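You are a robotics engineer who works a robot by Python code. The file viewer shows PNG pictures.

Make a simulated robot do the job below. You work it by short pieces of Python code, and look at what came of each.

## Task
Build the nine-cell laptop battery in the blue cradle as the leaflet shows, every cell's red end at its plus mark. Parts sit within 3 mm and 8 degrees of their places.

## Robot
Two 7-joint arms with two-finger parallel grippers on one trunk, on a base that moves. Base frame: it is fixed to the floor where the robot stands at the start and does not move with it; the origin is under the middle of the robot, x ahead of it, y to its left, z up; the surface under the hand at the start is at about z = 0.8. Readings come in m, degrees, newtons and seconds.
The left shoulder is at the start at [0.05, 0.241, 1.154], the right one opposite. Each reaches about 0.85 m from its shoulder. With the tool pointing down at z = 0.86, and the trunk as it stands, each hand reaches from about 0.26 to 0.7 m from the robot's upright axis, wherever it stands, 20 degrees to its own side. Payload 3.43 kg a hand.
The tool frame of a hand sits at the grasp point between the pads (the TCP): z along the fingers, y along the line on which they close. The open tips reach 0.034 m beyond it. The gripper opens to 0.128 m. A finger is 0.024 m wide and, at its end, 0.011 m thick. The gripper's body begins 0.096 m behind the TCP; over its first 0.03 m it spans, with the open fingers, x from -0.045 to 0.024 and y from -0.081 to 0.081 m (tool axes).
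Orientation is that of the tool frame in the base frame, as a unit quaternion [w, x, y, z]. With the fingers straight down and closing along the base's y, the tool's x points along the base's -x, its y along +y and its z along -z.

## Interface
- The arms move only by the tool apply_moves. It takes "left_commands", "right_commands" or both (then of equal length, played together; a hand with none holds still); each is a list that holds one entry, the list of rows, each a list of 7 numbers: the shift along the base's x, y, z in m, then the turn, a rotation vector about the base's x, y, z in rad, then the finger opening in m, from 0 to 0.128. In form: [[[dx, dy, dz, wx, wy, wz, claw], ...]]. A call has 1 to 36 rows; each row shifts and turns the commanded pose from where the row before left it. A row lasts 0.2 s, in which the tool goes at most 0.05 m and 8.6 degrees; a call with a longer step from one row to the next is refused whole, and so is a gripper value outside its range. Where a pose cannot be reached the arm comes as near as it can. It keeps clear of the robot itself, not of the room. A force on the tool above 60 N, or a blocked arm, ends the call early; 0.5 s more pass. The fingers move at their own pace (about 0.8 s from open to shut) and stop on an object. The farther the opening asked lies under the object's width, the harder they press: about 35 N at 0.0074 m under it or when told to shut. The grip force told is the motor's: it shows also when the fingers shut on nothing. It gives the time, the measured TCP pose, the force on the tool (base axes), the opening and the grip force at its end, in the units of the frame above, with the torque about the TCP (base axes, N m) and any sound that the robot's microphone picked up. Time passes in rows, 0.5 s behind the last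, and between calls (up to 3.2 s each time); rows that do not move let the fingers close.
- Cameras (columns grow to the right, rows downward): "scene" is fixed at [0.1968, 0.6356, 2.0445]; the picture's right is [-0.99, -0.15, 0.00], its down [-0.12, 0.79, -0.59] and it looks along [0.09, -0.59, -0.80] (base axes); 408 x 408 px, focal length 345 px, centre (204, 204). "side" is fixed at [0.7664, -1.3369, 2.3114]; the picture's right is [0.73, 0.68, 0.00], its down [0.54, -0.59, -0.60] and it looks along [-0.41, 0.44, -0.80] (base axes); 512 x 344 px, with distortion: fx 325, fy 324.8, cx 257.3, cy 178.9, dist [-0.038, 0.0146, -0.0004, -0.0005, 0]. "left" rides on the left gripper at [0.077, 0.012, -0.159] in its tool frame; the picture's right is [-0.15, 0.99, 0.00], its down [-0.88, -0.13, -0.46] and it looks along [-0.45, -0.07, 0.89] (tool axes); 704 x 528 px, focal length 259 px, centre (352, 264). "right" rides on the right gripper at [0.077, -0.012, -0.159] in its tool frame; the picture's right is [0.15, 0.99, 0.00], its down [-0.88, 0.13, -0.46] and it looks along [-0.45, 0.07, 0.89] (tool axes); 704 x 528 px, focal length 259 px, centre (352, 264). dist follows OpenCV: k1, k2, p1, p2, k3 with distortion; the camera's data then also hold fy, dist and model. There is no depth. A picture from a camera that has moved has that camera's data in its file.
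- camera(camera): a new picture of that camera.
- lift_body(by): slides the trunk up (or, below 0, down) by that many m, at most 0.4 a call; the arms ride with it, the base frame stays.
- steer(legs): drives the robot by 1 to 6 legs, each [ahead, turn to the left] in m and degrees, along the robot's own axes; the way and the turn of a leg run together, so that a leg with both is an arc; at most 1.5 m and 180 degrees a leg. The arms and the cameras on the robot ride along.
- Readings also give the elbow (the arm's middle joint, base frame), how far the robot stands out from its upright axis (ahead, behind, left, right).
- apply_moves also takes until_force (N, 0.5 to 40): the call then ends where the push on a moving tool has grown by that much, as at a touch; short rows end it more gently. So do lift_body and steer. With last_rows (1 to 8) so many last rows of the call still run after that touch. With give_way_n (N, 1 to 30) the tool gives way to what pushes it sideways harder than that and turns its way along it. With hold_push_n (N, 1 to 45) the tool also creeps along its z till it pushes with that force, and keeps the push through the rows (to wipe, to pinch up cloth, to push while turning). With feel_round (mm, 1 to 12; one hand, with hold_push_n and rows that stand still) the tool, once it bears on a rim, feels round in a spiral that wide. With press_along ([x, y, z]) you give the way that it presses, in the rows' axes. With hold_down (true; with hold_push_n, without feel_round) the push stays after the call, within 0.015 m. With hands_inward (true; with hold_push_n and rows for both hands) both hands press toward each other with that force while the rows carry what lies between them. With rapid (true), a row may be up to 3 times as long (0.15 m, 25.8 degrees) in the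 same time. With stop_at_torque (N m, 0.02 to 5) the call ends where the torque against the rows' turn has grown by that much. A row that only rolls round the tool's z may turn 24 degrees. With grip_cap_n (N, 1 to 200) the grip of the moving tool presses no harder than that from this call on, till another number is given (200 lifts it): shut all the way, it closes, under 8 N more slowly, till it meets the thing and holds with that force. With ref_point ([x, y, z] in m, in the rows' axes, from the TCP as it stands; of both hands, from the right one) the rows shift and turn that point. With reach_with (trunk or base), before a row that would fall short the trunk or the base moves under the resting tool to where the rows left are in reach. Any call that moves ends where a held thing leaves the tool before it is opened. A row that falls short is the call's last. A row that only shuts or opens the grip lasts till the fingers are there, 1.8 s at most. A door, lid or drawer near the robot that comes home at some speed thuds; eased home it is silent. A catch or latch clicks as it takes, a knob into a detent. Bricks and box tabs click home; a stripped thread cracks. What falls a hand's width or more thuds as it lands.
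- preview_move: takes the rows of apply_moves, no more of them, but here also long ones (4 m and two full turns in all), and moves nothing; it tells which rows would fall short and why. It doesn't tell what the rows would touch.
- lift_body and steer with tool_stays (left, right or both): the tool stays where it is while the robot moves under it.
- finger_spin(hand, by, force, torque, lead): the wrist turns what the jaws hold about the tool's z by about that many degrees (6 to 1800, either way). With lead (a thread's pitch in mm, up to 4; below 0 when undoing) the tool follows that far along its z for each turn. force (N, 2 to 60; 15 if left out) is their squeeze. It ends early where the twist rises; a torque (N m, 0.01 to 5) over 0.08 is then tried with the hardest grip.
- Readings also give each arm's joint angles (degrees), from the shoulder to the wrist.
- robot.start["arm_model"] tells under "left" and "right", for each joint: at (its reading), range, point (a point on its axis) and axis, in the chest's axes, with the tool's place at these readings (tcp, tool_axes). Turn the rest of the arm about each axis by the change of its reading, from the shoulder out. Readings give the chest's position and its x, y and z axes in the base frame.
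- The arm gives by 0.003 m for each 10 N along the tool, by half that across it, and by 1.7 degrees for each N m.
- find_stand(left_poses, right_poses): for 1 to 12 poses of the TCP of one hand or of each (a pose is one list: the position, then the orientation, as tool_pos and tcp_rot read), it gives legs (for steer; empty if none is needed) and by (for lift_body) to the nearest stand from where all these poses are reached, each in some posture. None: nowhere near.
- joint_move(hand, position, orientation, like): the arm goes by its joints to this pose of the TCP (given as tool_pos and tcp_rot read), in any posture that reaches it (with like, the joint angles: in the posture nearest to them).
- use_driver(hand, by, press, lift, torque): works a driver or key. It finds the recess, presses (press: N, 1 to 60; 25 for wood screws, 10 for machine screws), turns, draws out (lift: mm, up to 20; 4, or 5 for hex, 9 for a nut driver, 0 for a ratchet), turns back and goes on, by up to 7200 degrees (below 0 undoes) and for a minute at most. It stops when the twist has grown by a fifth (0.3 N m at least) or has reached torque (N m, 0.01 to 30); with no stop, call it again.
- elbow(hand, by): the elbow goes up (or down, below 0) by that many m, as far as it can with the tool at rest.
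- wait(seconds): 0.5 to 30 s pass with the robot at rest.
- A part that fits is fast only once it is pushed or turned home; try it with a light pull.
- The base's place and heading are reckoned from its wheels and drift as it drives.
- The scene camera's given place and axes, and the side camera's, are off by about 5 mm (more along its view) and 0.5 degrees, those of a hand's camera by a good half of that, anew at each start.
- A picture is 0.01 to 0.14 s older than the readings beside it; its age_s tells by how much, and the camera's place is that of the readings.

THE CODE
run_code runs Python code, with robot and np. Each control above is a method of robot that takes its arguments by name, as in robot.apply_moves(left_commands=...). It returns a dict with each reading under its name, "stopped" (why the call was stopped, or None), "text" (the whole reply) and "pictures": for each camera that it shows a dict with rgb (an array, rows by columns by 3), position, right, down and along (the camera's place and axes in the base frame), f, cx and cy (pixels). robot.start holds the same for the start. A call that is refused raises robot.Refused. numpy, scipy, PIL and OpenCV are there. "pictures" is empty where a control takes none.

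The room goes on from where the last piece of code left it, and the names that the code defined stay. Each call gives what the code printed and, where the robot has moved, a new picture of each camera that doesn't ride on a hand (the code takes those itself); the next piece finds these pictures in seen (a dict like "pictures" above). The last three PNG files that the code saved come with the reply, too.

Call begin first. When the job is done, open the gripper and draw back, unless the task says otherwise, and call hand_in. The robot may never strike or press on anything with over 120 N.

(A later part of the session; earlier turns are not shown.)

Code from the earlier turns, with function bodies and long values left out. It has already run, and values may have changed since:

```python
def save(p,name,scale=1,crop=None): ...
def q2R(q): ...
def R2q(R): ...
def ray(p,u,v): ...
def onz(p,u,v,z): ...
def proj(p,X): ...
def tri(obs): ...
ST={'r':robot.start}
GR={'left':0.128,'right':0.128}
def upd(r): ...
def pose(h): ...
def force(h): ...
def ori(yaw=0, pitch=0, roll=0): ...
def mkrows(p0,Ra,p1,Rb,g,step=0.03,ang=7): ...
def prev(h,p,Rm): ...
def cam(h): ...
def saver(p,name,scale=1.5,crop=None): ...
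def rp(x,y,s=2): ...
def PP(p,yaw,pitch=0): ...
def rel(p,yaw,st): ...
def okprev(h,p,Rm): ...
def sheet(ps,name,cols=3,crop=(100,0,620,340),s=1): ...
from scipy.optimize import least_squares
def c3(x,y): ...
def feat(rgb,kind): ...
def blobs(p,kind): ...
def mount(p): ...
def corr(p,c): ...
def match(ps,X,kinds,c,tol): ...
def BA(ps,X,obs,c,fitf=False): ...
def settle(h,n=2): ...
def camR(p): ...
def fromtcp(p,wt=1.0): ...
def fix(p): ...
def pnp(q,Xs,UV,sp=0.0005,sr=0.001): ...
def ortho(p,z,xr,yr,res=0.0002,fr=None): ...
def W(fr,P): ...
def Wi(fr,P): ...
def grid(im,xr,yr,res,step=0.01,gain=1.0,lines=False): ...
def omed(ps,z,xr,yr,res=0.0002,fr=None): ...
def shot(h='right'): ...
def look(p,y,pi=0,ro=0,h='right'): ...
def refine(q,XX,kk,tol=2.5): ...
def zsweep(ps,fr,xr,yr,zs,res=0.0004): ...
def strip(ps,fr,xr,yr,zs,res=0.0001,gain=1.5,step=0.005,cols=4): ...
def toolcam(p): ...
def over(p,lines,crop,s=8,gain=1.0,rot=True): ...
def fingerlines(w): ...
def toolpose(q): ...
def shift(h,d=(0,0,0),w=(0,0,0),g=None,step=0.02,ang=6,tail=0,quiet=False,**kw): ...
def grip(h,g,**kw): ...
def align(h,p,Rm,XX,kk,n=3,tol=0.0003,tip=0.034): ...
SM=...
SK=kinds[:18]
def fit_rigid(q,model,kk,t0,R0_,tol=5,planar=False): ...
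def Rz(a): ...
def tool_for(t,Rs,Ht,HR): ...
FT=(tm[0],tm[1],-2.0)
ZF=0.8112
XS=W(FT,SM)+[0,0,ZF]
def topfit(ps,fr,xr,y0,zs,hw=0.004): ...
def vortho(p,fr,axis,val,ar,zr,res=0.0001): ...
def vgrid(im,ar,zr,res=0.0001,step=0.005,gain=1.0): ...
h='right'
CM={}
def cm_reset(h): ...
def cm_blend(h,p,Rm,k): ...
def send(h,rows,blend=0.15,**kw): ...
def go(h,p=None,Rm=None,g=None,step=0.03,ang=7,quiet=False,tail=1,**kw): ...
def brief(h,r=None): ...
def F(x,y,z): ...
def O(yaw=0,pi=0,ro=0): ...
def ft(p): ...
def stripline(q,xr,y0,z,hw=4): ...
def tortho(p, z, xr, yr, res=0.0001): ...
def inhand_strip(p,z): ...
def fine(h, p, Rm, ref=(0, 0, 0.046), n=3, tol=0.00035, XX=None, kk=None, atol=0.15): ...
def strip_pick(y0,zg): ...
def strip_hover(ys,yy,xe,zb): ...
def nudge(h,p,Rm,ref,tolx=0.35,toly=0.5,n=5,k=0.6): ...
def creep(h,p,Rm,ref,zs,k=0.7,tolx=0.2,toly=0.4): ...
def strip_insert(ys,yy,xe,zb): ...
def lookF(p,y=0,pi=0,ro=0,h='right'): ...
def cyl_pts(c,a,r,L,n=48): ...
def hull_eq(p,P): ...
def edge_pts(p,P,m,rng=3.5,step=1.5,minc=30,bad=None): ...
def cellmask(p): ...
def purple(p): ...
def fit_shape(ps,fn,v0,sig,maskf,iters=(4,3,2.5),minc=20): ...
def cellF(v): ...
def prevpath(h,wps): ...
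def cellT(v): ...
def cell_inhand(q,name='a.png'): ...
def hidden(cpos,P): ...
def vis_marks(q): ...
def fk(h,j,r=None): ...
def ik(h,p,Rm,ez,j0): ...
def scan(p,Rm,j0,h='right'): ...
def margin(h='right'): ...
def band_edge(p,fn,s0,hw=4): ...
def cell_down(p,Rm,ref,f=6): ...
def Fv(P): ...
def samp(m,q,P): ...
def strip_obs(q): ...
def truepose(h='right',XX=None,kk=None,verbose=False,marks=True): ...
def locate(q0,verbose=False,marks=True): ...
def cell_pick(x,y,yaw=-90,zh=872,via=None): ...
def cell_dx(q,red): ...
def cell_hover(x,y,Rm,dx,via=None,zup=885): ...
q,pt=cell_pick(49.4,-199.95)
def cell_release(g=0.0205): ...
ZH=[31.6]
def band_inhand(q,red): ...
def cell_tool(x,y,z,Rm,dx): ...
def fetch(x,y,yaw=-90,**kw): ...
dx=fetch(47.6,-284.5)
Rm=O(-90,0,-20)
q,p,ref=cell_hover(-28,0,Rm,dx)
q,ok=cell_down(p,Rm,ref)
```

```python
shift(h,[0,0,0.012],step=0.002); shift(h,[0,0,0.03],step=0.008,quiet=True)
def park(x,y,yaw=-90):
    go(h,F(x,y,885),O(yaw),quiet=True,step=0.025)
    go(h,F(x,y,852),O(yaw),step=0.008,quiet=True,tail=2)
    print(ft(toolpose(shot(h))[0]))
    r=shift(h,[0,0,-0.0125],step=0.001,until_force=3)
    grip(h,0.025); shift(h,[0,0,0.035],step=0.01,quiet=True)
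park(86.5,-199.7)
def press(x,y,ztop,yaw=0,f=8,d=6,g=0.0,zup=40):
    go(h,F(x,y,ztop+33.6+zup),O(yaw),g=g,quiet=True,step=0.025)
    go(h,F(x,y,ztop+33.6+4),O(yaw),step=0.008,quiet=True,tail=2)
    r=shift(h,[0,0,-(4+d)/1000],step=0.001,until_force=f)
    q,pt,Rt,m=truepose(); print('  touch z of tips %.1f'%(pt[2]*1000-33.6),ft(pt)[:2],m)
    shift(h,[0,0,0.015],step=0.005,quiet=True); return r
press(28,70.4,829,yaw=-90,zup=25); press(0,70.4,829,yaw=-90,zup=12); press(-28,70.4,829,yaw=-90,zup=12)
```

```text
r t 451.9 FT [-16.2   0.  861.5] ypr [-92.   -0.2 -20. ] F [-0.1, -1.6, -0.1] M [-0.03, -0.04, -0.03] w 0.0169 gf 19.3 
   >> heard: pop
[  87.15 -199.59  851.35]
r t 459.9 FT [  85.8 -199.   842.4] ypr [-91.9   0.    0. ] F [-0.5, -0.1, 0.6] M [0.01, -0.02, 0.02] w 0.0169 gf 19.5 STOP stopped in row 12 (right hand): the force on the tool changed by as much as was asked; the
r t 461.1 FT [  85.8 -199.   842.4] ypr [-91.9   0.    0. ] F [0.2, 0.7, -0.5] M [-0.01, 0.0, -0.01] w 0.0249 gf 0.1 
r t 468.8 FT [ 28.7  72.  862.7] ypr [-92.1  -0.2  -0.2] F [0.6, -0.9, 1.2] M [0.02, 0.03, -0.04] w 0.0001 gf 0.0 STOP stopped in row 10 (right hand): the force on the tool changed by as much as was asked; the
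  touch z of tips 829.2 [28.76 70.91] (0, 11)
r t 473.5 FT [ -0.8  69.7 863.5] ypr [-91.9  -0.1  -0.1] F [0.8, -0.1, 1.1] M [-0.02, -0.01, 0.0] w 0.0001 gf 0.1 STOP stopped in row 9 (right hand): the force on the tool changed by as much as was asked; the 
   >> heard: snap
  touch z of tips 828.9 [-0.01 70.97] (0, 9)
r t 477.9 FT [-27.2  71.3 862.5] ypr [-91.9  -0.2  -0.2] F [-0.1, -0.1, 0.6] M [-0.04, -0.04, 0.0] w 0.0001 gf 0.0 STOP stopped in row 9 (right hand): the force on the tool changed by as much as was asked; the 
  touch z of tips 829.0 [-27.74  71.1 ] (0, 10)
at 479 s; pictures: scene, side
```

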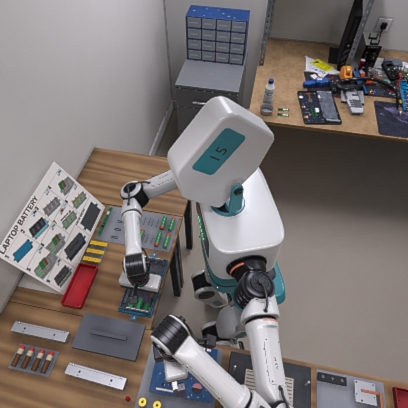

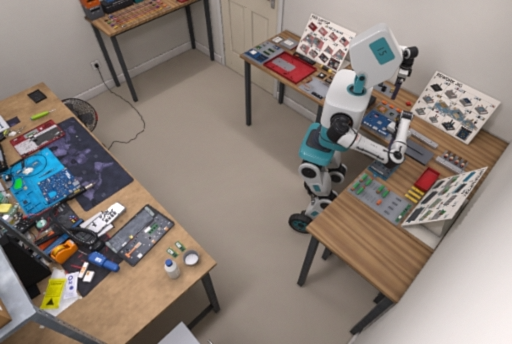

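```python
_send=send
SOUND=[]
class Pop(Exception): pass
def send(h,rows,**kw):
    r=_send(h,rows,**kw)
    for l in r['text'].split('\n'):
        if l.startswith('heard'):
            SOUND.append((r['time'],l))
            if l.strip()!='heard: snap':
                brief(h); raise Pop(l)
    return r
def cell_release(g=0.0213):
    fz=force(h)[2]
    if fz>2.5: shift(h,[0,0,min(0.001,fz*0.0002)],quiet=True,blend=0)
    grip(h,g); Rt=CM[h][1]
    r=shift(h,-Rt[:,2]*0.022,step=0.004,until_force=8,quiet=True); assert not r['stopped']
    shift(h,[0,0,0.02],step=0.01,tail=1,quiet=True)
shift(h,[0,0,0.015],quiet=True)
dx=fetch(86.5,-199.7)
Rm=O(-90,0,-20)
q,p,ref=cell_hover(-28,0,Rm,dx)
q,ok=cell_down(p,Rm,ref); print(ok)
if ok: cell_release()
saver(shot(h),'a.png',5,(220,60,520,300))
print(ST['r']['trunk travel left (down, up)'])
```

```text
joints [  65.8   55.6  -77.   123.6 -105.1   91.2   -1.5] margin 20 at j4 elbow [0.5366, -0.3771, 1.0895]
tool [  86.02 -199.39  856.43] cell [  86.73 -200.97  811.      0.05    8.72   61.63] 126 0.22
r t 487.1 FT [  86.5 -199.6  842.8] ypr [-91.9   0.1  -0.1] F [0.4, -0.3, 0.1] M [0.02, 0.01, 0.01] w 0.0172 gf 19.5 
grip at [  86.68 -199.04  842.57]
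band -22.51
dx -0.41 -0.66 ZH [np.float64(31.552500000000038)]
in hand [-0.41  0.13 31.6   0.01  8.66 64.   -0.  ] 95 0.23
 z 873.7 err [ 0.48 -0.99] deg [-0.27  0.37 -0.25] marks (3, 16) F [ 0.5  0.  -0.1]
 z 871.9 err [ 0.19 -0.39] deg [-0.19  0.42 -0.23] marks (3, 16) F [-0.5  1.1 -0.7]
 z 869.7 err [ 0.26 -0.47] deg [-0.23  0.43 -0.25] marks (3, 16) F [ 0.4  0.2 -0.3]
 joints [ 67.3  16.6 -76.7  97.4 -91.5  95.   11.1] margin 20 at j6 elbow [0.5772, -0.176, 1.0526]
 z 869.7 err [ 0.25 -0.47] deg [-0.23  0.43 -0.25] marks (3, 16) F [ 0.4  0.2 -0.3]
 z 860.6 err [ 0.35 -0.3 ] deg [-0.27  0.34 -0.24] marks (3, 16) F [ 1.   0.3 -1. ]
r t 499.3 FT [-17.2  -1.3 848.6] ypr [-91.8   0.3 -19.6] F [-0.4, -0.5, -0.1] M [0.01, 0.01, 0.01] w 0.0172 gf 19.9 STOP stopped in row 15 (right hand): the force on the tool changed by as much as was asked; the
   >> heard: snap
cell at [-28.17  -0.48 819.61] (3, 15)
True
r t 500.5 FT [-17.6   0.5 848.7] ypr [-91.7   0.1 -20.1] F [-0.8, -0.1, 1.7] M [-0.01, 0.01, 0.0] w 0.0208 gf 0.1 
[-0.337, 0.064]
at 503 s; pictures: scene, side, b.png, a.png
```

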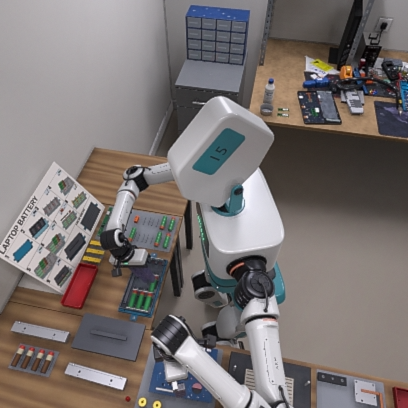

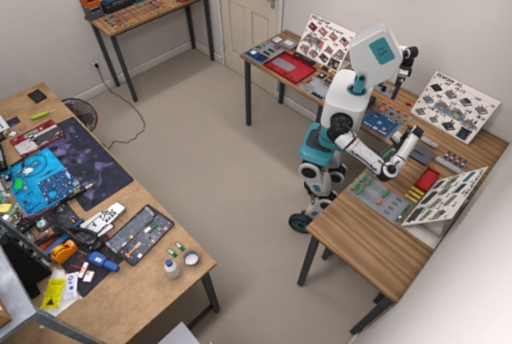

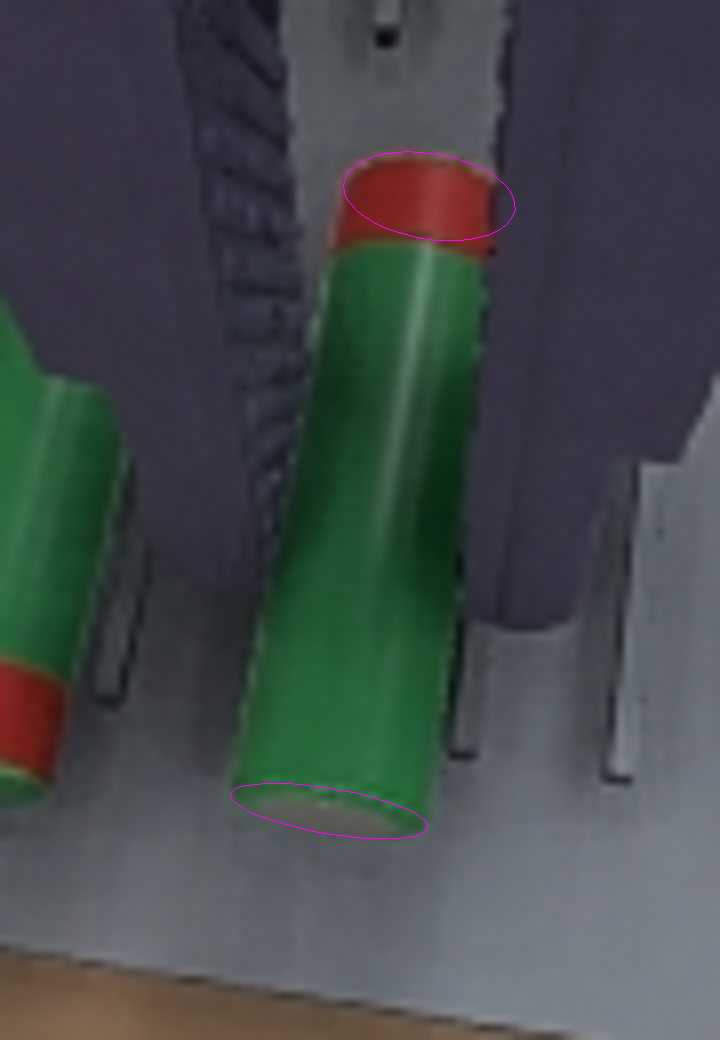

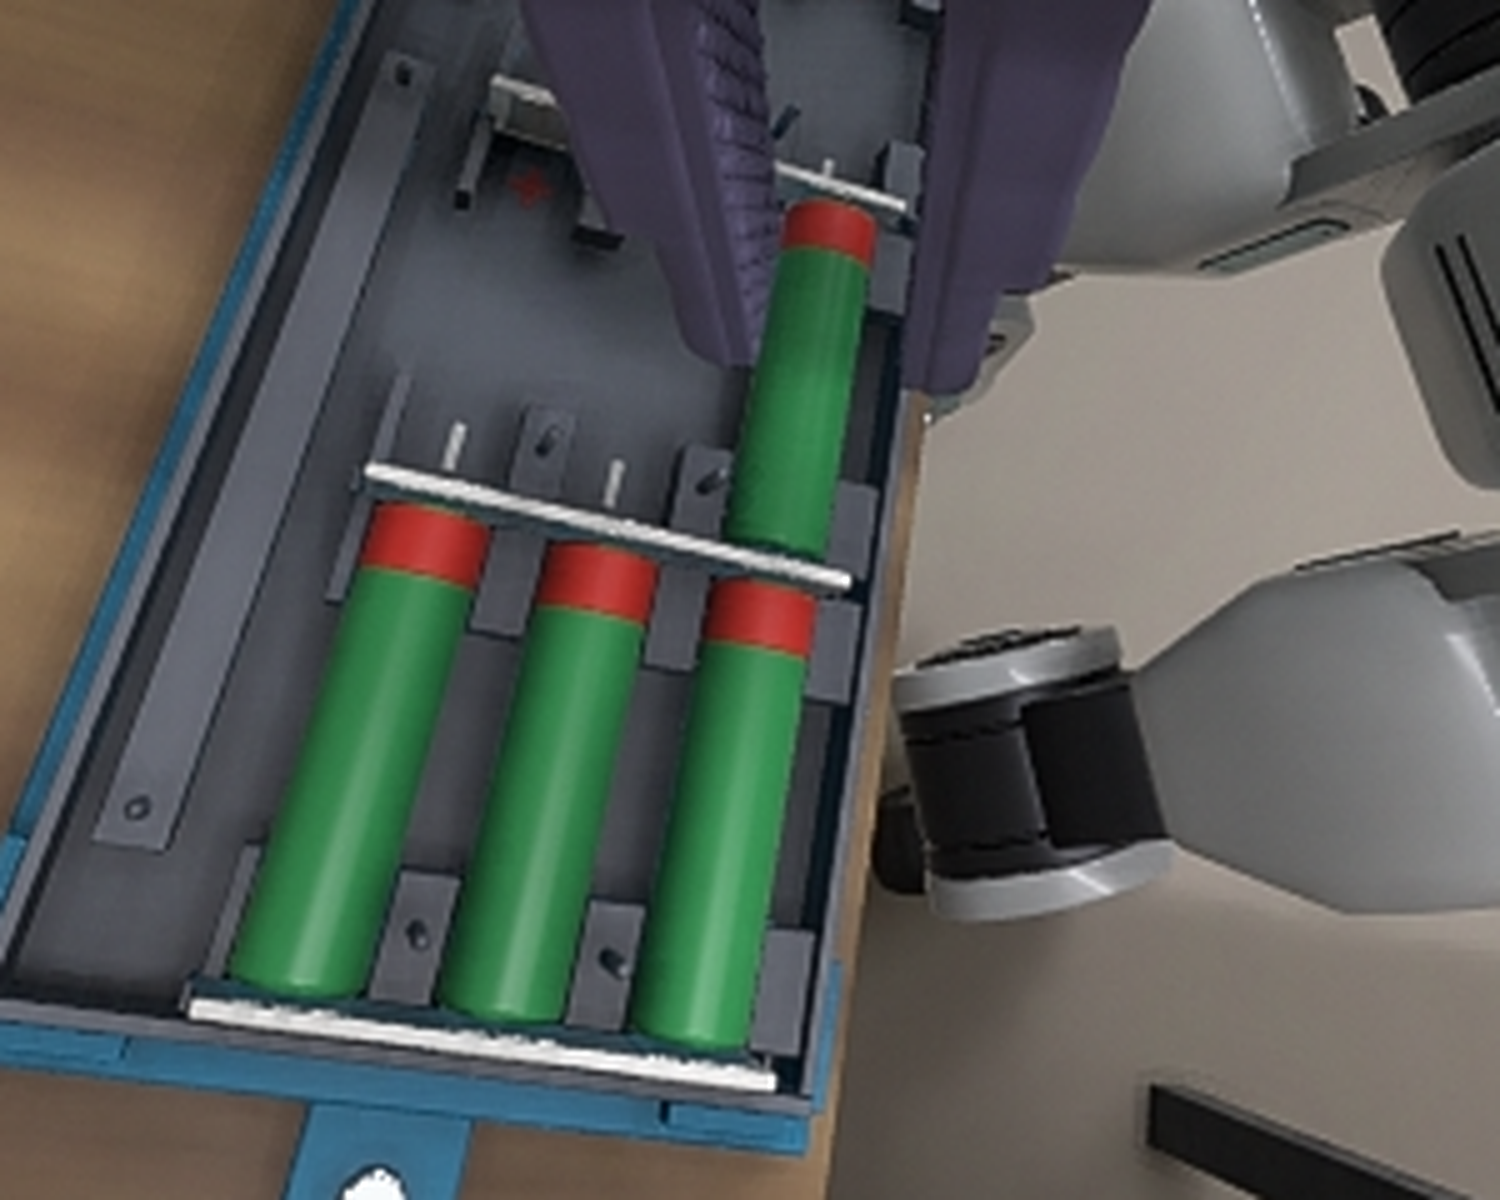

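```python
r=upd(robot.lift_body(by=0.055)); cm_reset('right'); cm_reset('left'); brief(h); print(r['chest position'],r['trunk travel left (down, up)'])
go(h,F(70,-180,885),O(-90),quiet=True); margin(); print(ST['r']['chest position'])
for x,y,yaw in [(-27,-200,-90),(-27,-284.5,-90),(10.5,-200,90),(10.3,-284.5,90),(123,-200,90)]:
    w=[(F(70,-180,885),O(0)),(F(40,y,880),O(60))] if yaw==90 else []
    print(x,y,yaw,prevpath(h,w+[(F(x,y,866),O(yaw)),(F(x,y,842),O(yaw))])[:400])
    j0=[60,60,-80,135,-105,88,0 if yaw==-90 else -165]
    for ez in (1.05,1.12,1.2,1.27):
        jj,e=ik(h,F(x,y,858),O(yaw),ez,j0); print('     ',ez,np.round(jj),round(e,2))
```

```text
r t 504.1 FT [ -9.6   0.8 944.4] ypr [-91.7   0.1 -20.1] F [-0.4, 0.5, 0.4] M [-0.01, 0.03, 0.03] w 0.021 gf 0.1 
[0.1604, 0.0005, 1.2192] [-0.392, 0.009]
 joints [  63.9   51.6  -80.3  123.2 -109.4   89.4    2.8] margin 21 at j4 elbow [0.5472, -0.3608, 1.1304]
[0.1603, 0.0006, 1.2192]
-27 -200 -90 every row is in reach
      1.05 [  36.   49.  -66.  139. -127.  101.   11.] 0.0
      1.12 [  61.   53.  -92.  139. -120.   87.   20.] 0.0
      1.2 [  88.   48. -120.  139. -116.   71.   28.] 0.0
      1.27 [ 105.   37. -139.  139. -114.   56.   36.] 0.0
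-27 -284.5 -90 right hand would fall short: row 1 (row 1: joint 4 at its end (1 is at the shoulder); short by 0.021 m and 0.0 degrees; another posture of the arm reaches the last pose; with reach_with the robot looks for a place from which the rows are in reach)
      1.05 [  -3.   59.  -27.  146. -131.  101.   -9.] 0.0
      1.12 [  25.   72.  -58.  146. -126.   87.    2.] 0.0
      1.2 [  86.   71. -123.  146. -123.   71.   13.] 0.0
      1.27 [ 113.   58. -154.  146. -123.   56.   24.] 0.0
10.5 -200 90 every row is in reach
      1.05 [  35.   50.  -59.  133. -124.  101. -177.] 0.0
      1.12 [  59.   54.  -86.  133. -118.   87. -169.] 0.0
      1.2 [  87.   51. -117.  133. -112.   71. -161.] 0.0
      1.27 [ 106.   41. -138.  133. -108.   55. -155.] 0.0
10.3 -284.5 90 every row is in reach
      1.05 [   2.   58.  -25.  140. -127.  101. -194.] 0.0
      1.12 [  26.   71.  -54.  140. -121.   87. -184.] 0.0
      1.2 [  85.   73. -117.  140. -117.   71. -175.] 0.0
      1.27 [ 115.   61. -152.  140. -115.   56. -167.] 0.0
123 -200 90 right hand would fall short: row 6, 7 (row 6: joint 7 at its end (1 is at the shoulder); short by 0.019 m and 7.0 degrees; another posture of the arm reaches the last pose; with reach_with the robot looks for a place from which the rows are in reach)
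      1.05 [  38.   46.  -50.  113. -122.  100. -196.] 0.0
      1.12 [  59.   53.  -76.  113. -111.   86. -189.] 0.0
      1.2 [  87.   52. -110.  113. -101.   70. -185.] 0.0
      1.27 [ 106.   44. -135.  113.  -92.   54. -182.] 0.0
at 506 s; pictures: scene, side
```

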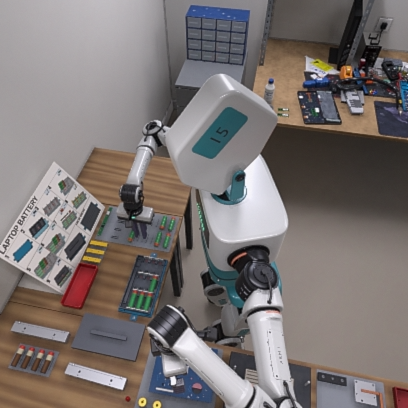

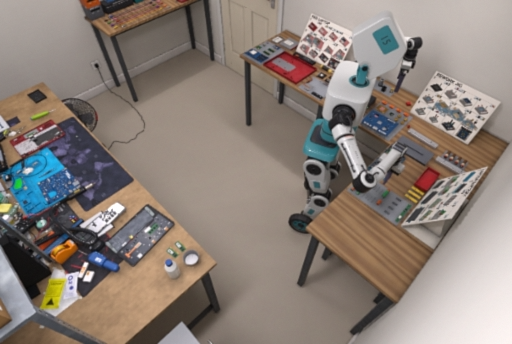

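```python
def evalstand(x,y,hd,cz,tests):
    keep=ST['r']; r=dict(keep); r['chest position']=[x,y,cz]; r['chest axes']=Rz(hd).T.tolist(); ST['r']=r
    try:
        o=''
        for n,p,Rm,j7 in tests:
            jj,e=ik('right',p,Rm,cz-0.08,[65,40,-80,110,-100,90,j7])
            o+=' %s[j2 %.0f j4 %.0f j7 %.0f%s]'%(n,jj[1],jj[3],jj[6],' X' if e>0.5 else '')
    finally: ST['r']=keep
    print((x,y,hd,cz),o)
tests=[('a',F(-27,-284.5,870),O(-90),0),('b',F(-27,-200,870),O(-90),0),('c',F(10,-284.5,850),O(90),-165),('d',F(10,-200,850),O(90),-165),('e',F(123,-200,850),O(90),-165),('mf',F(38,0,850),O(-90,0,-18),0),('rn',F(-17,-70,850),O(-90,0,-20),0)]
for st in [(0.16,0,20,1.2),(0.10,-0.02,20,1.2),(0.16,0,8,1.2),(0.16,0,0,1.2),(0.12,0,8,1.2),(0.11,-0.03,32,1.2),(0.08,-0.05,32,1.2)]: evalstand(*st,tests)
```

```text
(0.16, 0, 20, 1.2)  a[j2 73 j4 149 j7 4] b[j2 52 j4 141 j7 21] c[j2 73 j4 141 j7 -182] d[j2 54 j4 134 j7 -167] e[j2 54 j4 114 j7 -188] mf[j2 17 j4 85 j7 -1] rn[j2 29 j4 107 j7 8]
(0.1, -0.02, 20, 1.2)  a[j2 68 j4 137 j7 -2] b[j2 50 j4 129 j7 11] c[j2 67 j4 129 j7 -188] d[j2 51 j4 122 j7 -176] e[j2 47 j4 99 j7 -197] mf[j2 11 j4 67 j7 -13] rn[j2 26 j4 92 j7 -3]
(0.16, 0, 8, 1.2)  a[j2 58 j4 140 j7 1] b[j2 38 j4 131 j7 14] c[j2 57 j4 131 j7 -185] d[j2 39 j4 124 j7 -173] e[j2 36 j4 102 j7 -194] mf[j2 -0 j4 70 j7 -10] rn[j2 14 j4 94 j7 -1]
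(0.16, 0, 0, 1.2)  a[j2 48 j4 133 j7 -3] b[j2 29 j4 125 j7 8] c[j2 46 j4 124 j7 -189] d[j2 29 j4 117 j7 -179] e[j2 25 j4 93 j7 -199] mf[j2 -12 j4 58 j7 -18] rn[j2 4 j4 86 j7 -7]
(0.12, 0, 8, 1.2)  a[j2 57 j4 132 j7 -6] b[j2 39 j4 125 j7 6] c[j2 55 j4 123 j7 -191] d[j2 38 j4 116 j7 -181] e[j2 33 j4 92 j7 -201] mf[j2 -3 j4 58 j7 -19] rn[j2 13 j4 86 j7 -8]
(0.11, -0.03, 32, 1.2)  a[j2 76 j4 147 j7 2] b[j2 64 j4 140 j7 19] c[j2 76 j4 139 j7 -184] d[j2 65 j4 133 j7 -169] e[j2 64 j4 112 j7 -190] mf[j2 29 j4 84 j7 -3] rn[j2 41 j4 105 j7 6]
(0.08, -0.05, 32, 1.2)  a[j2 76 j4 141 j7 2] b[j2 61 j4 133 j7 15] c[j2 75 j4 133 j7 -185] d[j2 62 j4 126 j7 -173] e[j2 59 j4 103 j7 -193] mf[j2 24 j4 73 j7 -9] rn[j2 38 j4 96 j7 1]
at 506 s; pictures: none, as the robot has not moved
```

```python
r=upd(robot.steer(legs=[[-0.065,0]])); cm_reset('right'); cm_reset('left'); brief(h); print(r['robot x, y, heading'])
def reframe(views):
    global FT,XS
    qs=[lookF(p,y) for p,y in views]
    for it in range(3):
        ds=[]
        for q0 in qs:
            q=q0
            J=vis_marks(q0)
            for tl in (3,1.2):
                o=match([q],XS[J],[SK[j] for j in J],np.zeros(7),tl); so=strip_obs(q)
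                XX=XS[J][[a[1] for a in o]] if o else np.zeros((0,3)); UV=np.array([a[2:] for a in o]).reshape(-1,2)
                LP=Fv([a[0] for a in so]); LU=np.array([a[2] for a in so]); T_=np.cross(np.array([a[1] for a in so],float),[0,0,1.])
                tg=proj(q,Fv(np.array([a[0] for a in so])+T_))-proj(q,LP); N=np.stack([tg[:,1],-tg[:,0]],1); N/=np.linalg.norm(N,axis=1)[:,None]
                c0=np.array([FT[0],FT[1],0])
                def mv(P,v): return (P-c0)@Rz(v[3]).T+c0+v[:3]/1000
                def res(v): return np.r_[((proj(q0,mv(XX,v))-UV)/0.2).ravel() if len(XX) else [],((proj(q0,mv(LP,v))-LU)*N).sum(1)/0.3,v[2]/0.4]
                s=least_squares(res,np.zeros(4),loss='soft_l1'); v=s.x
                q=dict(q0); Ri=Rz(-v[3]); q['position']=Ri@(q0['position']-c0-v[:3]/1000)+c0
                for k in ('right','down','along'): q[k]=Ri@q0[k]
            ds.append(np.r_[v,len(o),len(so)])
        ds=np.array(ds); m=ds.mean(0)
        FT=(FT[0]+m[0]/1000,FT[1]+m[1]/1000,FT[2]+m[3]); XS=W(FT,SM)+[0,0,ZF]
    print(np.round(ds,2),FT); return qs
FT0=FT
GR[h]=0.1
qs=reframe([((60,-60,900),0),((60,20,910),0),((20,-20,905),-45),((10,-60,900),-90),((20,0,905),-90),((50,-40,915),-20)])
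```

```text
r t 507.2 FT [   9.8 -203.1  884.9] ypr [-92.3   0.1   0.1] F [-0.3, -1.3, 0.1] M [-0.01, 0.0, 0.02] w 0.021 gf 0.1 
[0.1005, -0.0212, 20.5]
[[-0.01 -0.02  0.03  0.03 10.   28.  ]
 [ 0.56  0.29 -0.41  0.01 10.   28.  ]
 [-0.58  0.   -0.3   0.02  5.   26.  ]
 [ 0.15  0.32  0.47  0.05 10.   21.  ]
 [-0.28 -0.27  0.39 -0.06  7.   28.  ]
 [ 0.15 -0.32  0.57 -0.04 10.   26.  ]] (np.float64(0.4994208281470297), np.float64(0.12350697208011217), np.float64(-2.0114258168624004))
at 519 s; pictures: scene, side
```

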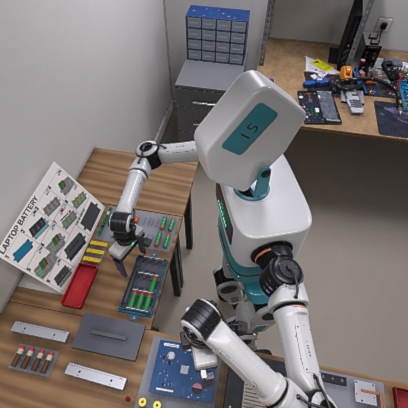

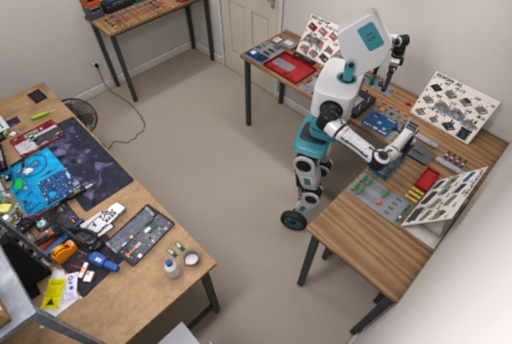

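```python
dx=fetch(-26.9,-199.95,via=[(F(20,-150,890),O(-90))])
Rm=O(-90,0,-20)
q,p,ref=cell_hover(0,0,Rm,dx)
q,ok=cell_down(p,Rm,ref); print(ok)
if ok: cell_release()
saver(shot(h),'a.png',5,(220,60,520,300))
```

```text
joints [  60.3   49.7  -84.   127.  -115.6   88.2    9.3] margin 17 at j4 elbow [0.4813, -0.3744, 1.1161]
tool [ -26.39 -200.33  858.93] cell [ -26.19 -200.59  811.      0.02    8.78   61.79] 125 0.21
r t 528.1 FT [ -27.5 -200.8  840.9] ypr [-92.3  -0.1   0.2] F [0.3, 0.5, 0.2] M [0.0, 0.01, 0.02] w 0.017 gf 19.5 
grip at [ -26.3  -200.49  842.17]
band -22.26
dx -0.16 0.54 ZH [np.float64(31.25249999999997)]
in hand [-0.36  0.19 31.6   0.12  8.67 64.   -0.  ] 99 0.28
 z 874.2 err [-0.74  0.33] deg [ 0.01 -0.02 -0.29] marks (1, 14) F [ 0.2 -0.3 -1.1]
 z 871.1 err [0.14 0.65] deg [-0.01 -0.06 -0.28] marks (1, 14) F [ 0.2  0.2 -0.2]
 z 868.7 err [0.31 0.62] deg [-0.01 -0.04 -0.25] marks (1, 14) F [0.4 0.1 0.7]
 joints [ 66.9  11.  -77.8  71.  -94.1  92.9  -9.8] margin 22 at j6 elbow [0.5111, -0.1702, 1.1054]
 z 868.7 err [0.31 0.62] deg [-0.01 -0.04 -0.25] marks (1, 14) F [0.4 0.1 0.7]
 z 868.7 err [ 0.5  -0.41] deg [ 0.   -0.06 -0.26] marks (1, 14) F [-0.6  0.  -0.9]
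 z 859.7 err [ 0.71 -0.16] deg [ 0.03 -0.08 -0.25] marks (1, 14) F [-0.1  0.2  0.3]
 z 859.7 err [-0.25 -0.46] deg [-0.03 -0.08 -0.29] marks (1, 14) F [-1.2  0.1 -0.1]
r t 541.5 FT [ 10.1   0.4 849.3] ypr [-91.8   0.  -20. ] F [-0.8, -0.3, 0.9] M [-0.01, -0.02, -0.03] w 0.017 gf 20.0 STOP stopped in row 15 (right hand): the force on the tool changed by as much as was asked; the
   >> heard: snap
cell at [ -0.21  -0.19 819.55] (1, 16)
True
r t 542.6 FT [ 11.    1.4 848.9] ypr [-91.8  -0.1 -20. ] F [-0.9, -1.2, 1.8] M [-0.05, -0.05, -0.04] w 0.0211 gf 0.1
at 545 s; pictures: scene, side, b.png, a.png
```

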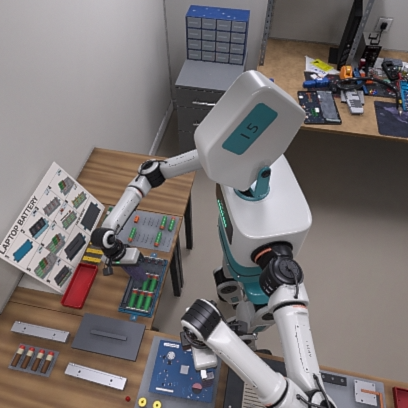

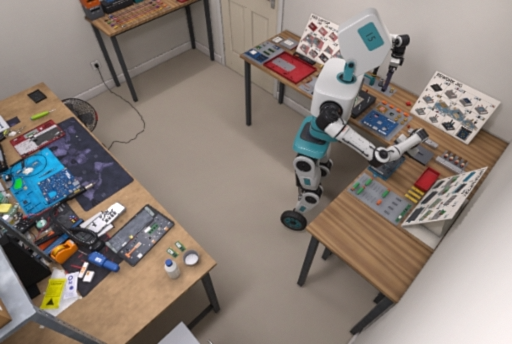

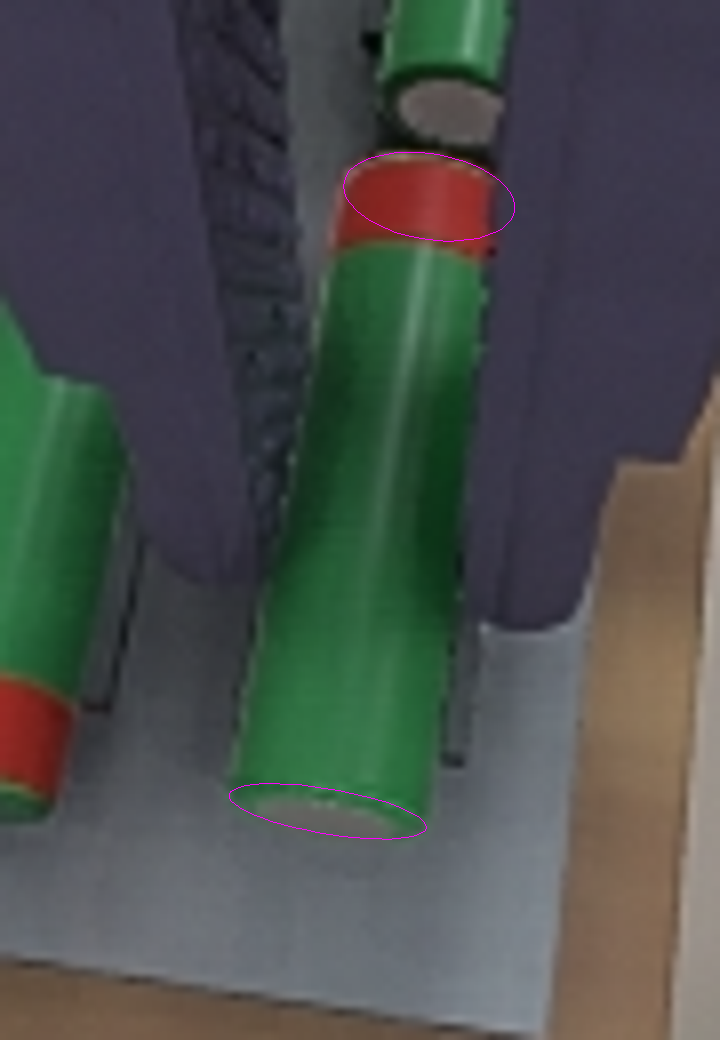

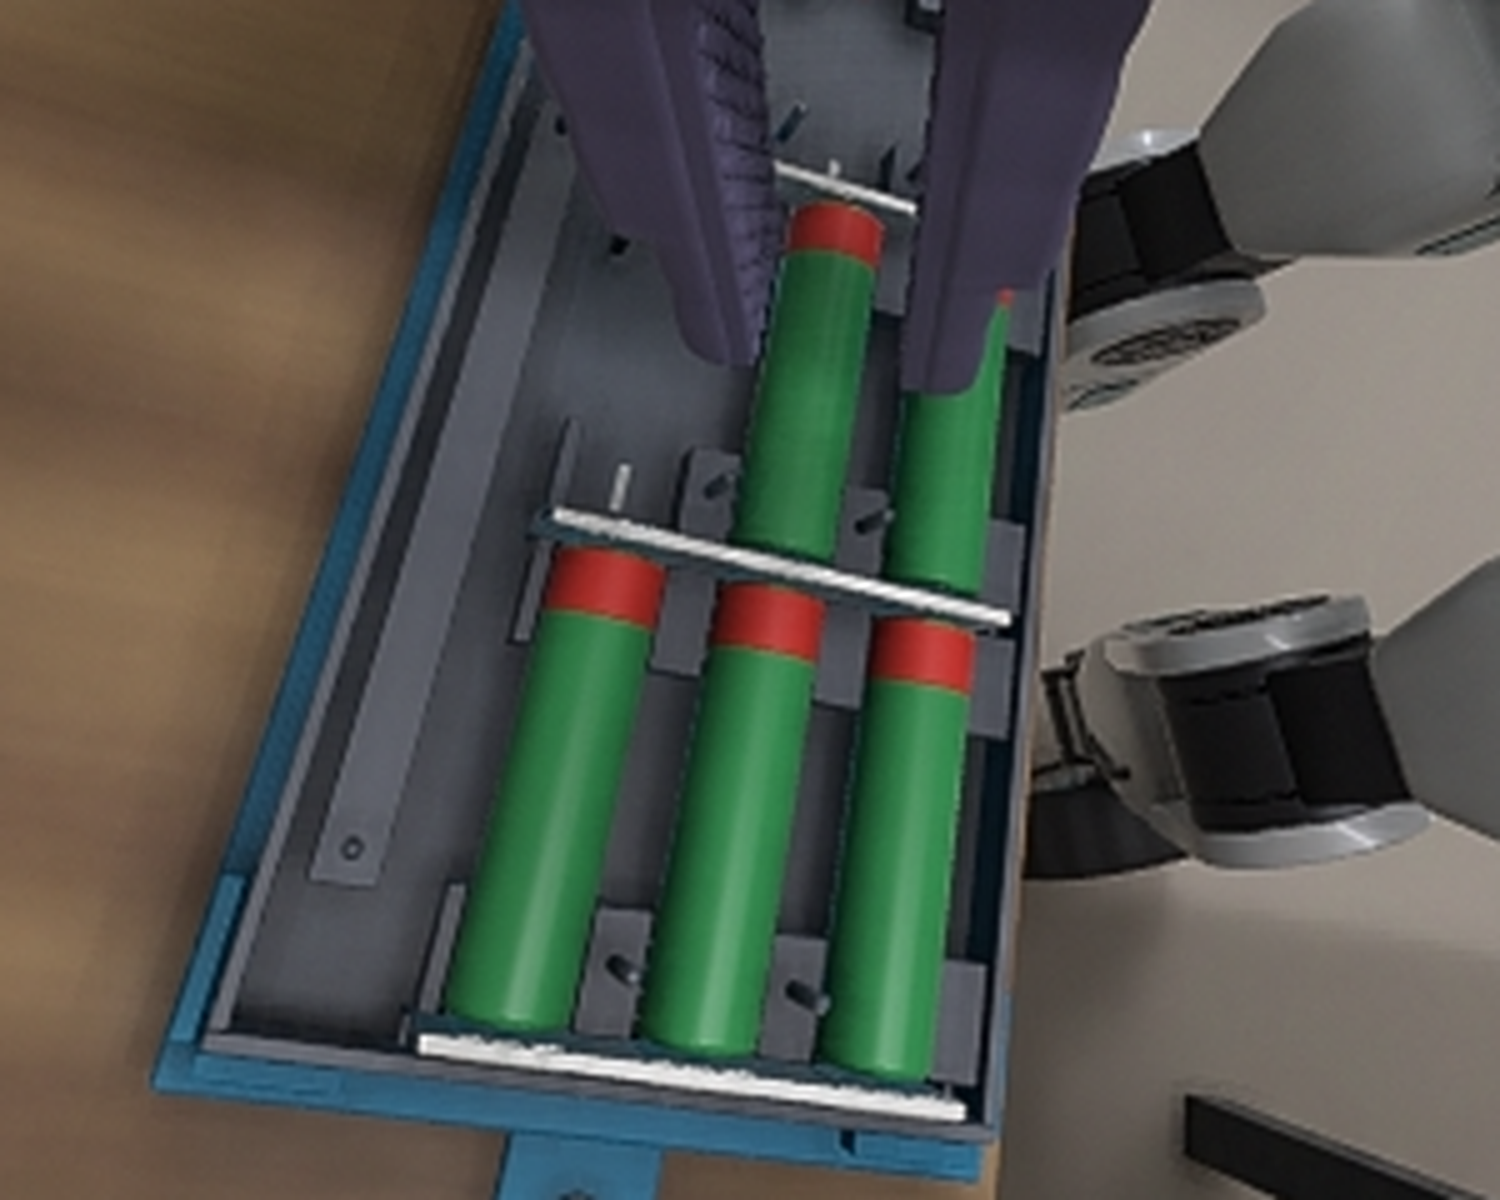

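```python
def cell_down_short(p,Rm,ref,above):
    r=shift(h,[0,0,-0.009],step=0.0015,until_force=4,quiet=True)
    assert not r['stopped']
    nudge(h,p,Rm,ref,tolx=0.5,toly=0.6,n=3)
    for i in range(2):
        q,pt,Rt,m=truepose(); c_=ft(pt+Rt@ref); dz=819.7+above-c_[2]
        if dz>-0.5: break
        r=shift(h,[0,0,dz/1000],step=0.001,until_force=3,tail=2)
        if r['stopped']: break
    q,pt,Rt,m=truepose(); print('cell at',ft(pt+Rt@ref),m); return q
dx=fetch(-26.9,-284.5,via=[(F(20,-230,885),O(-90))],zh=868)
Rm=O(-90,0,-17)
q,p,ref=cell_hover(28,0,Rm,dx,zup=868,via=[(F(-10,-240,885),O(-90))])
q=cell_down_short(p,Rm,ref,2.5)
saver(q,'a.png',5,(220,60,520,300))
```

```text
joints [  55.6   67.9  -82.1  133.8 -115.6   81.7   -0.9] margin 10 at j4 elbow [0.4329, -0.4529, 1.1461]
tool [ -25.05 -284.78  857.41] cell [ -25.26 -286.38  811.      0.14    8.76   62.27] 126 0.22
r t 553.1 FT [ -27.  -284.2  841.2] ypr [-91.9  -0.   -0.2] F [-0.2, 0.5, 0.1] M [0.0, -0.01, -0.01] w 0.017 gf 20.7 
grip at [ -27.7  -284.91  841.36]
band -23.28
dx -1.18 0.41 ZH [np.float64(30.64500000000001)]
in hand [-1.65  0.24 31.6   0.01  8.7  64.   -0.  ] 94 0.17
 z 872.7 err [-0.79 -0.45] deg [-0.01  0.21 -0.24] marks (0, 18) F [ 0.  -0.7  0.3]
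 z 871.1 err [ 0.19 -0.13] deg [-0.01  0.28 -0.2 ] marks (0, 18) F [0.9 0.1 0.8]
 z 869.5 err [-0.04 -0.06] deg [ 0.02  0.26 -0.2 ] marks (0, 18) F [ 0.   0.3 -0.2]
 joints [ 68.   10.2 -77.9  67.6 -96.6  92.5 -12.4] margin 22 at j6 elbow [0.5128, -0.1646, 1.1086]
 z 869.5 err [-0.03 -0.06] deg [ 0.02  0.26 -0.2 ] marks (0, 18) F [ 0.   0.3 -0.2]
 z 860.0 err [-0.19 -0.1 ] deg [-0.03  0.23 -0.22] marks (0, 19) F [-0.5  0.1 -0.2]
r t 565.0 FT [ 36.9   1.2 852.3] ypr [-91.9   0.  -16.8] F [0.5, 0.1, -0.6] M [0.01, 0.04, -0.03] w 0.017 gf 20.2 
r t 565.8 FT [ 36.8   1.6 850.3] ypr [-91.9   0.  -16.8] F [-0.7, -0.8, -1.3] M [0.01, 0.01, 0.01] w 0.017 gf 20.2 
cell at [ 27.84   0.06 821.53] (0, 19)
at 566 s; pictures: scene, side, b.png, a.png
```

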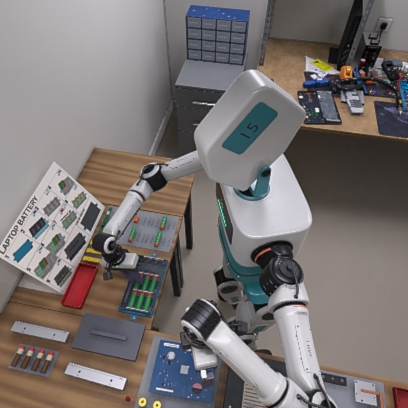

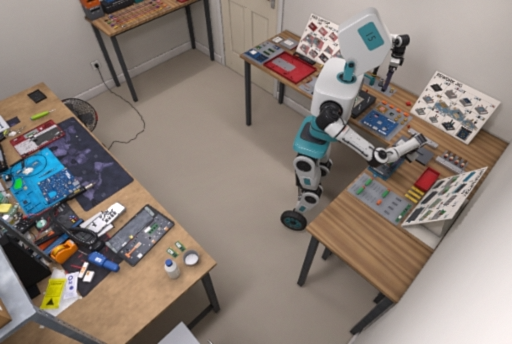

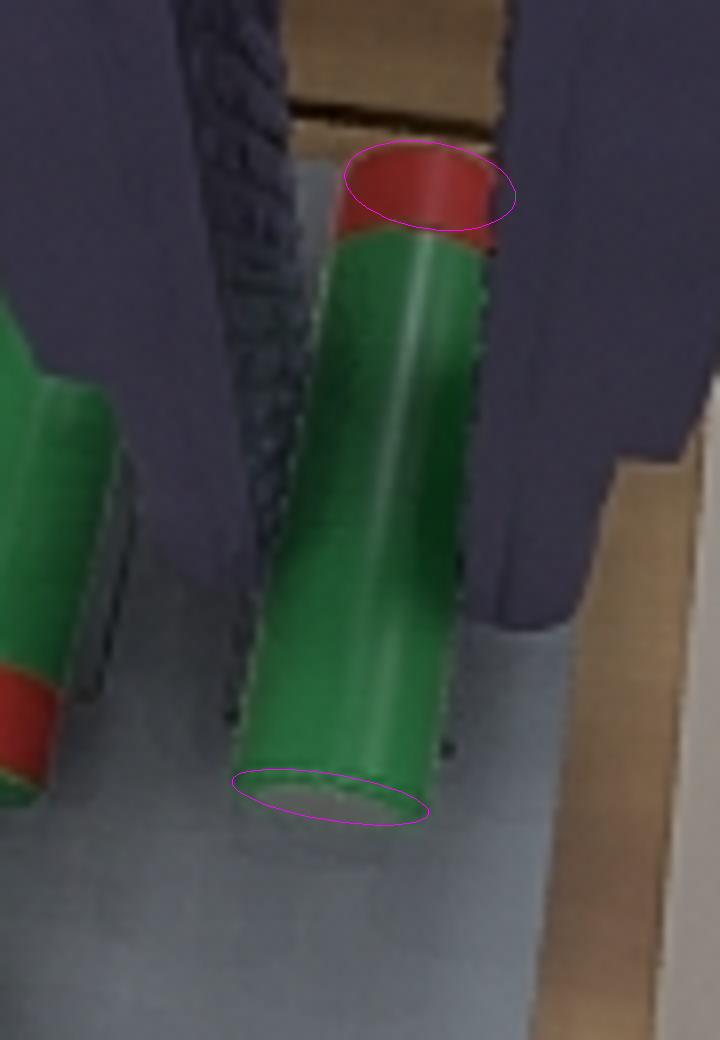

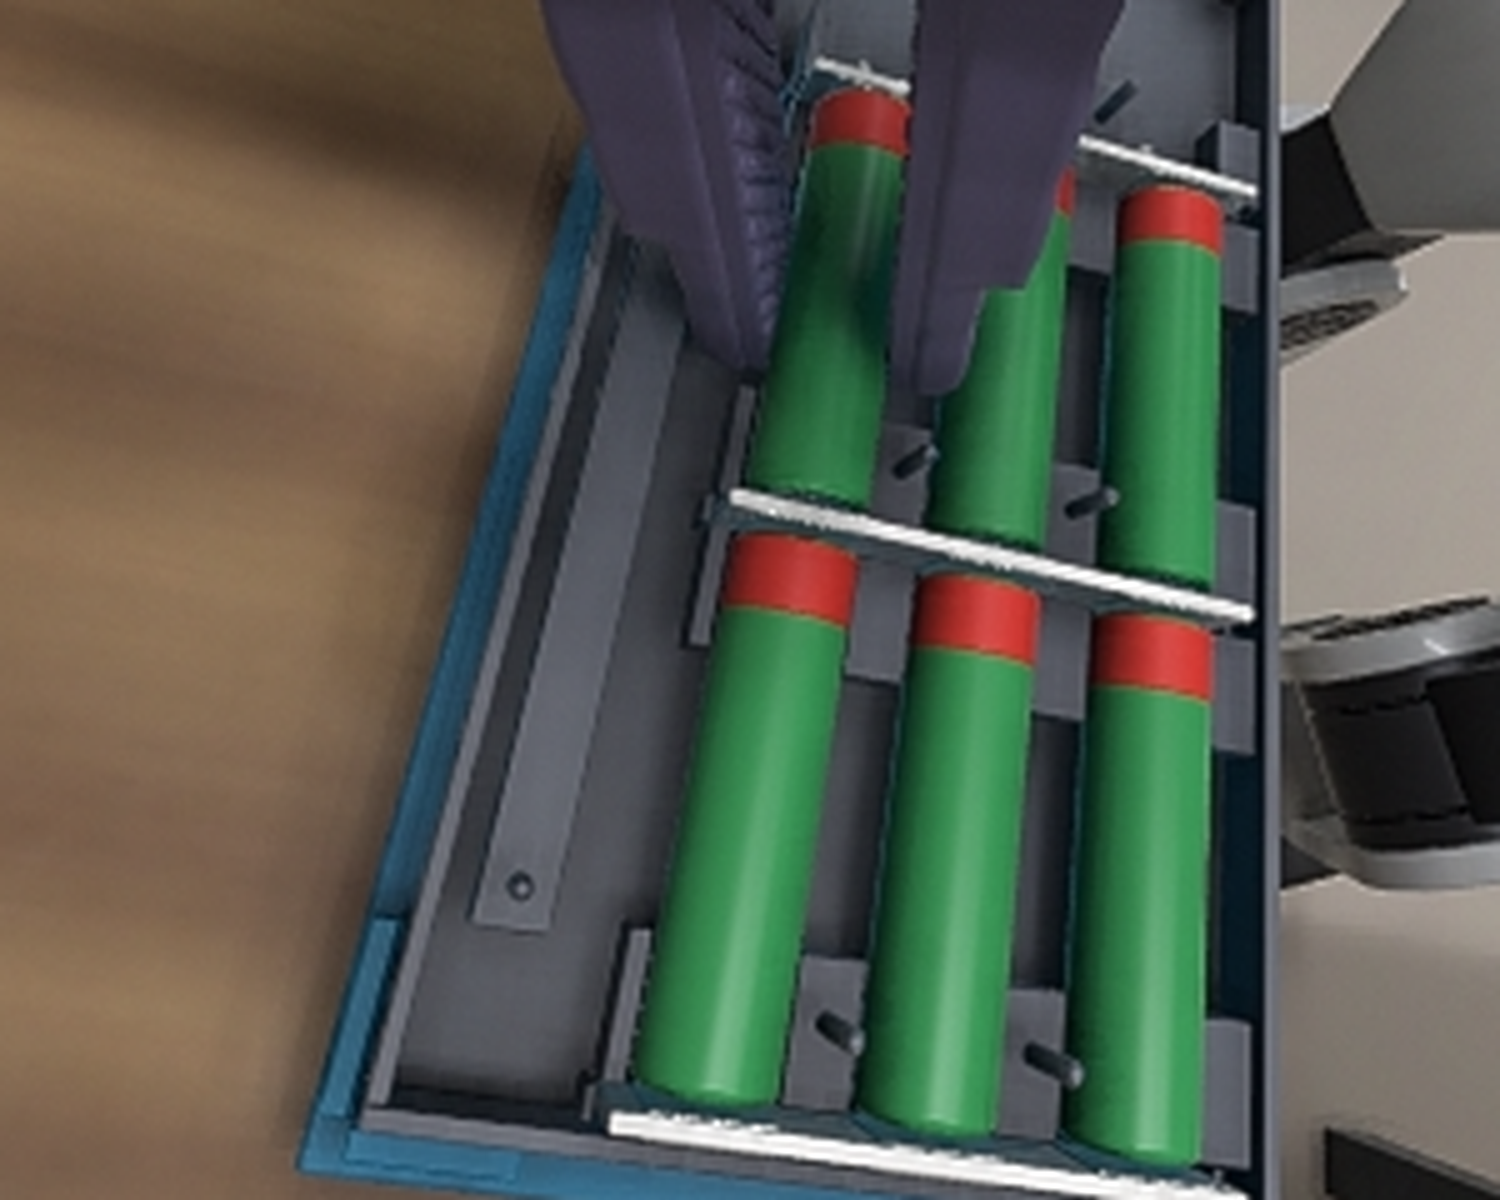

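```python
shift(h,[0,0,0.002],step=0.001,tail=2,blend=0); print(ft(truepose()[1]))
cell_release()
r=press(28,0,829,yaw=-90,zup=22)
saver(shot(h),'a.png',5,(220,60,520,300))
```

```text
r t 566.7 FT [ 37.5   1.5 852.4] ypr [-91.9   0.  -16.8] F [-0.1, -0.4, -0.1] M [0.0, 0.01, -0.02] w 0.017 gf 20.8 
[ 36.66   0.88 853.05]
r t 567.9 FT [ 37.8   1.3 852.6] ypr [-91.9  -0.2 -17. ] F [0.3, -0.1, -0.1] M [-0.01, 0.0, 0.01] w 0.0209 gf 0.1 
r t 574.9 FT [ 27.2   0.  862.5] ypr [-91.9   0.2  -0.2] F [-1.8, -0.7, 0.3] M [-0.03, -0.01, 0.0] w 0.0 gf 23.0 STOP stopped in row 9 (right hand): the force on the tool changed by as much as was asked; the 
   >> heard: snap
  touch z of tips 828.7 [27.79 -0.24] (0, 18)
at 576 s; pictures: scene, side, a.png
```

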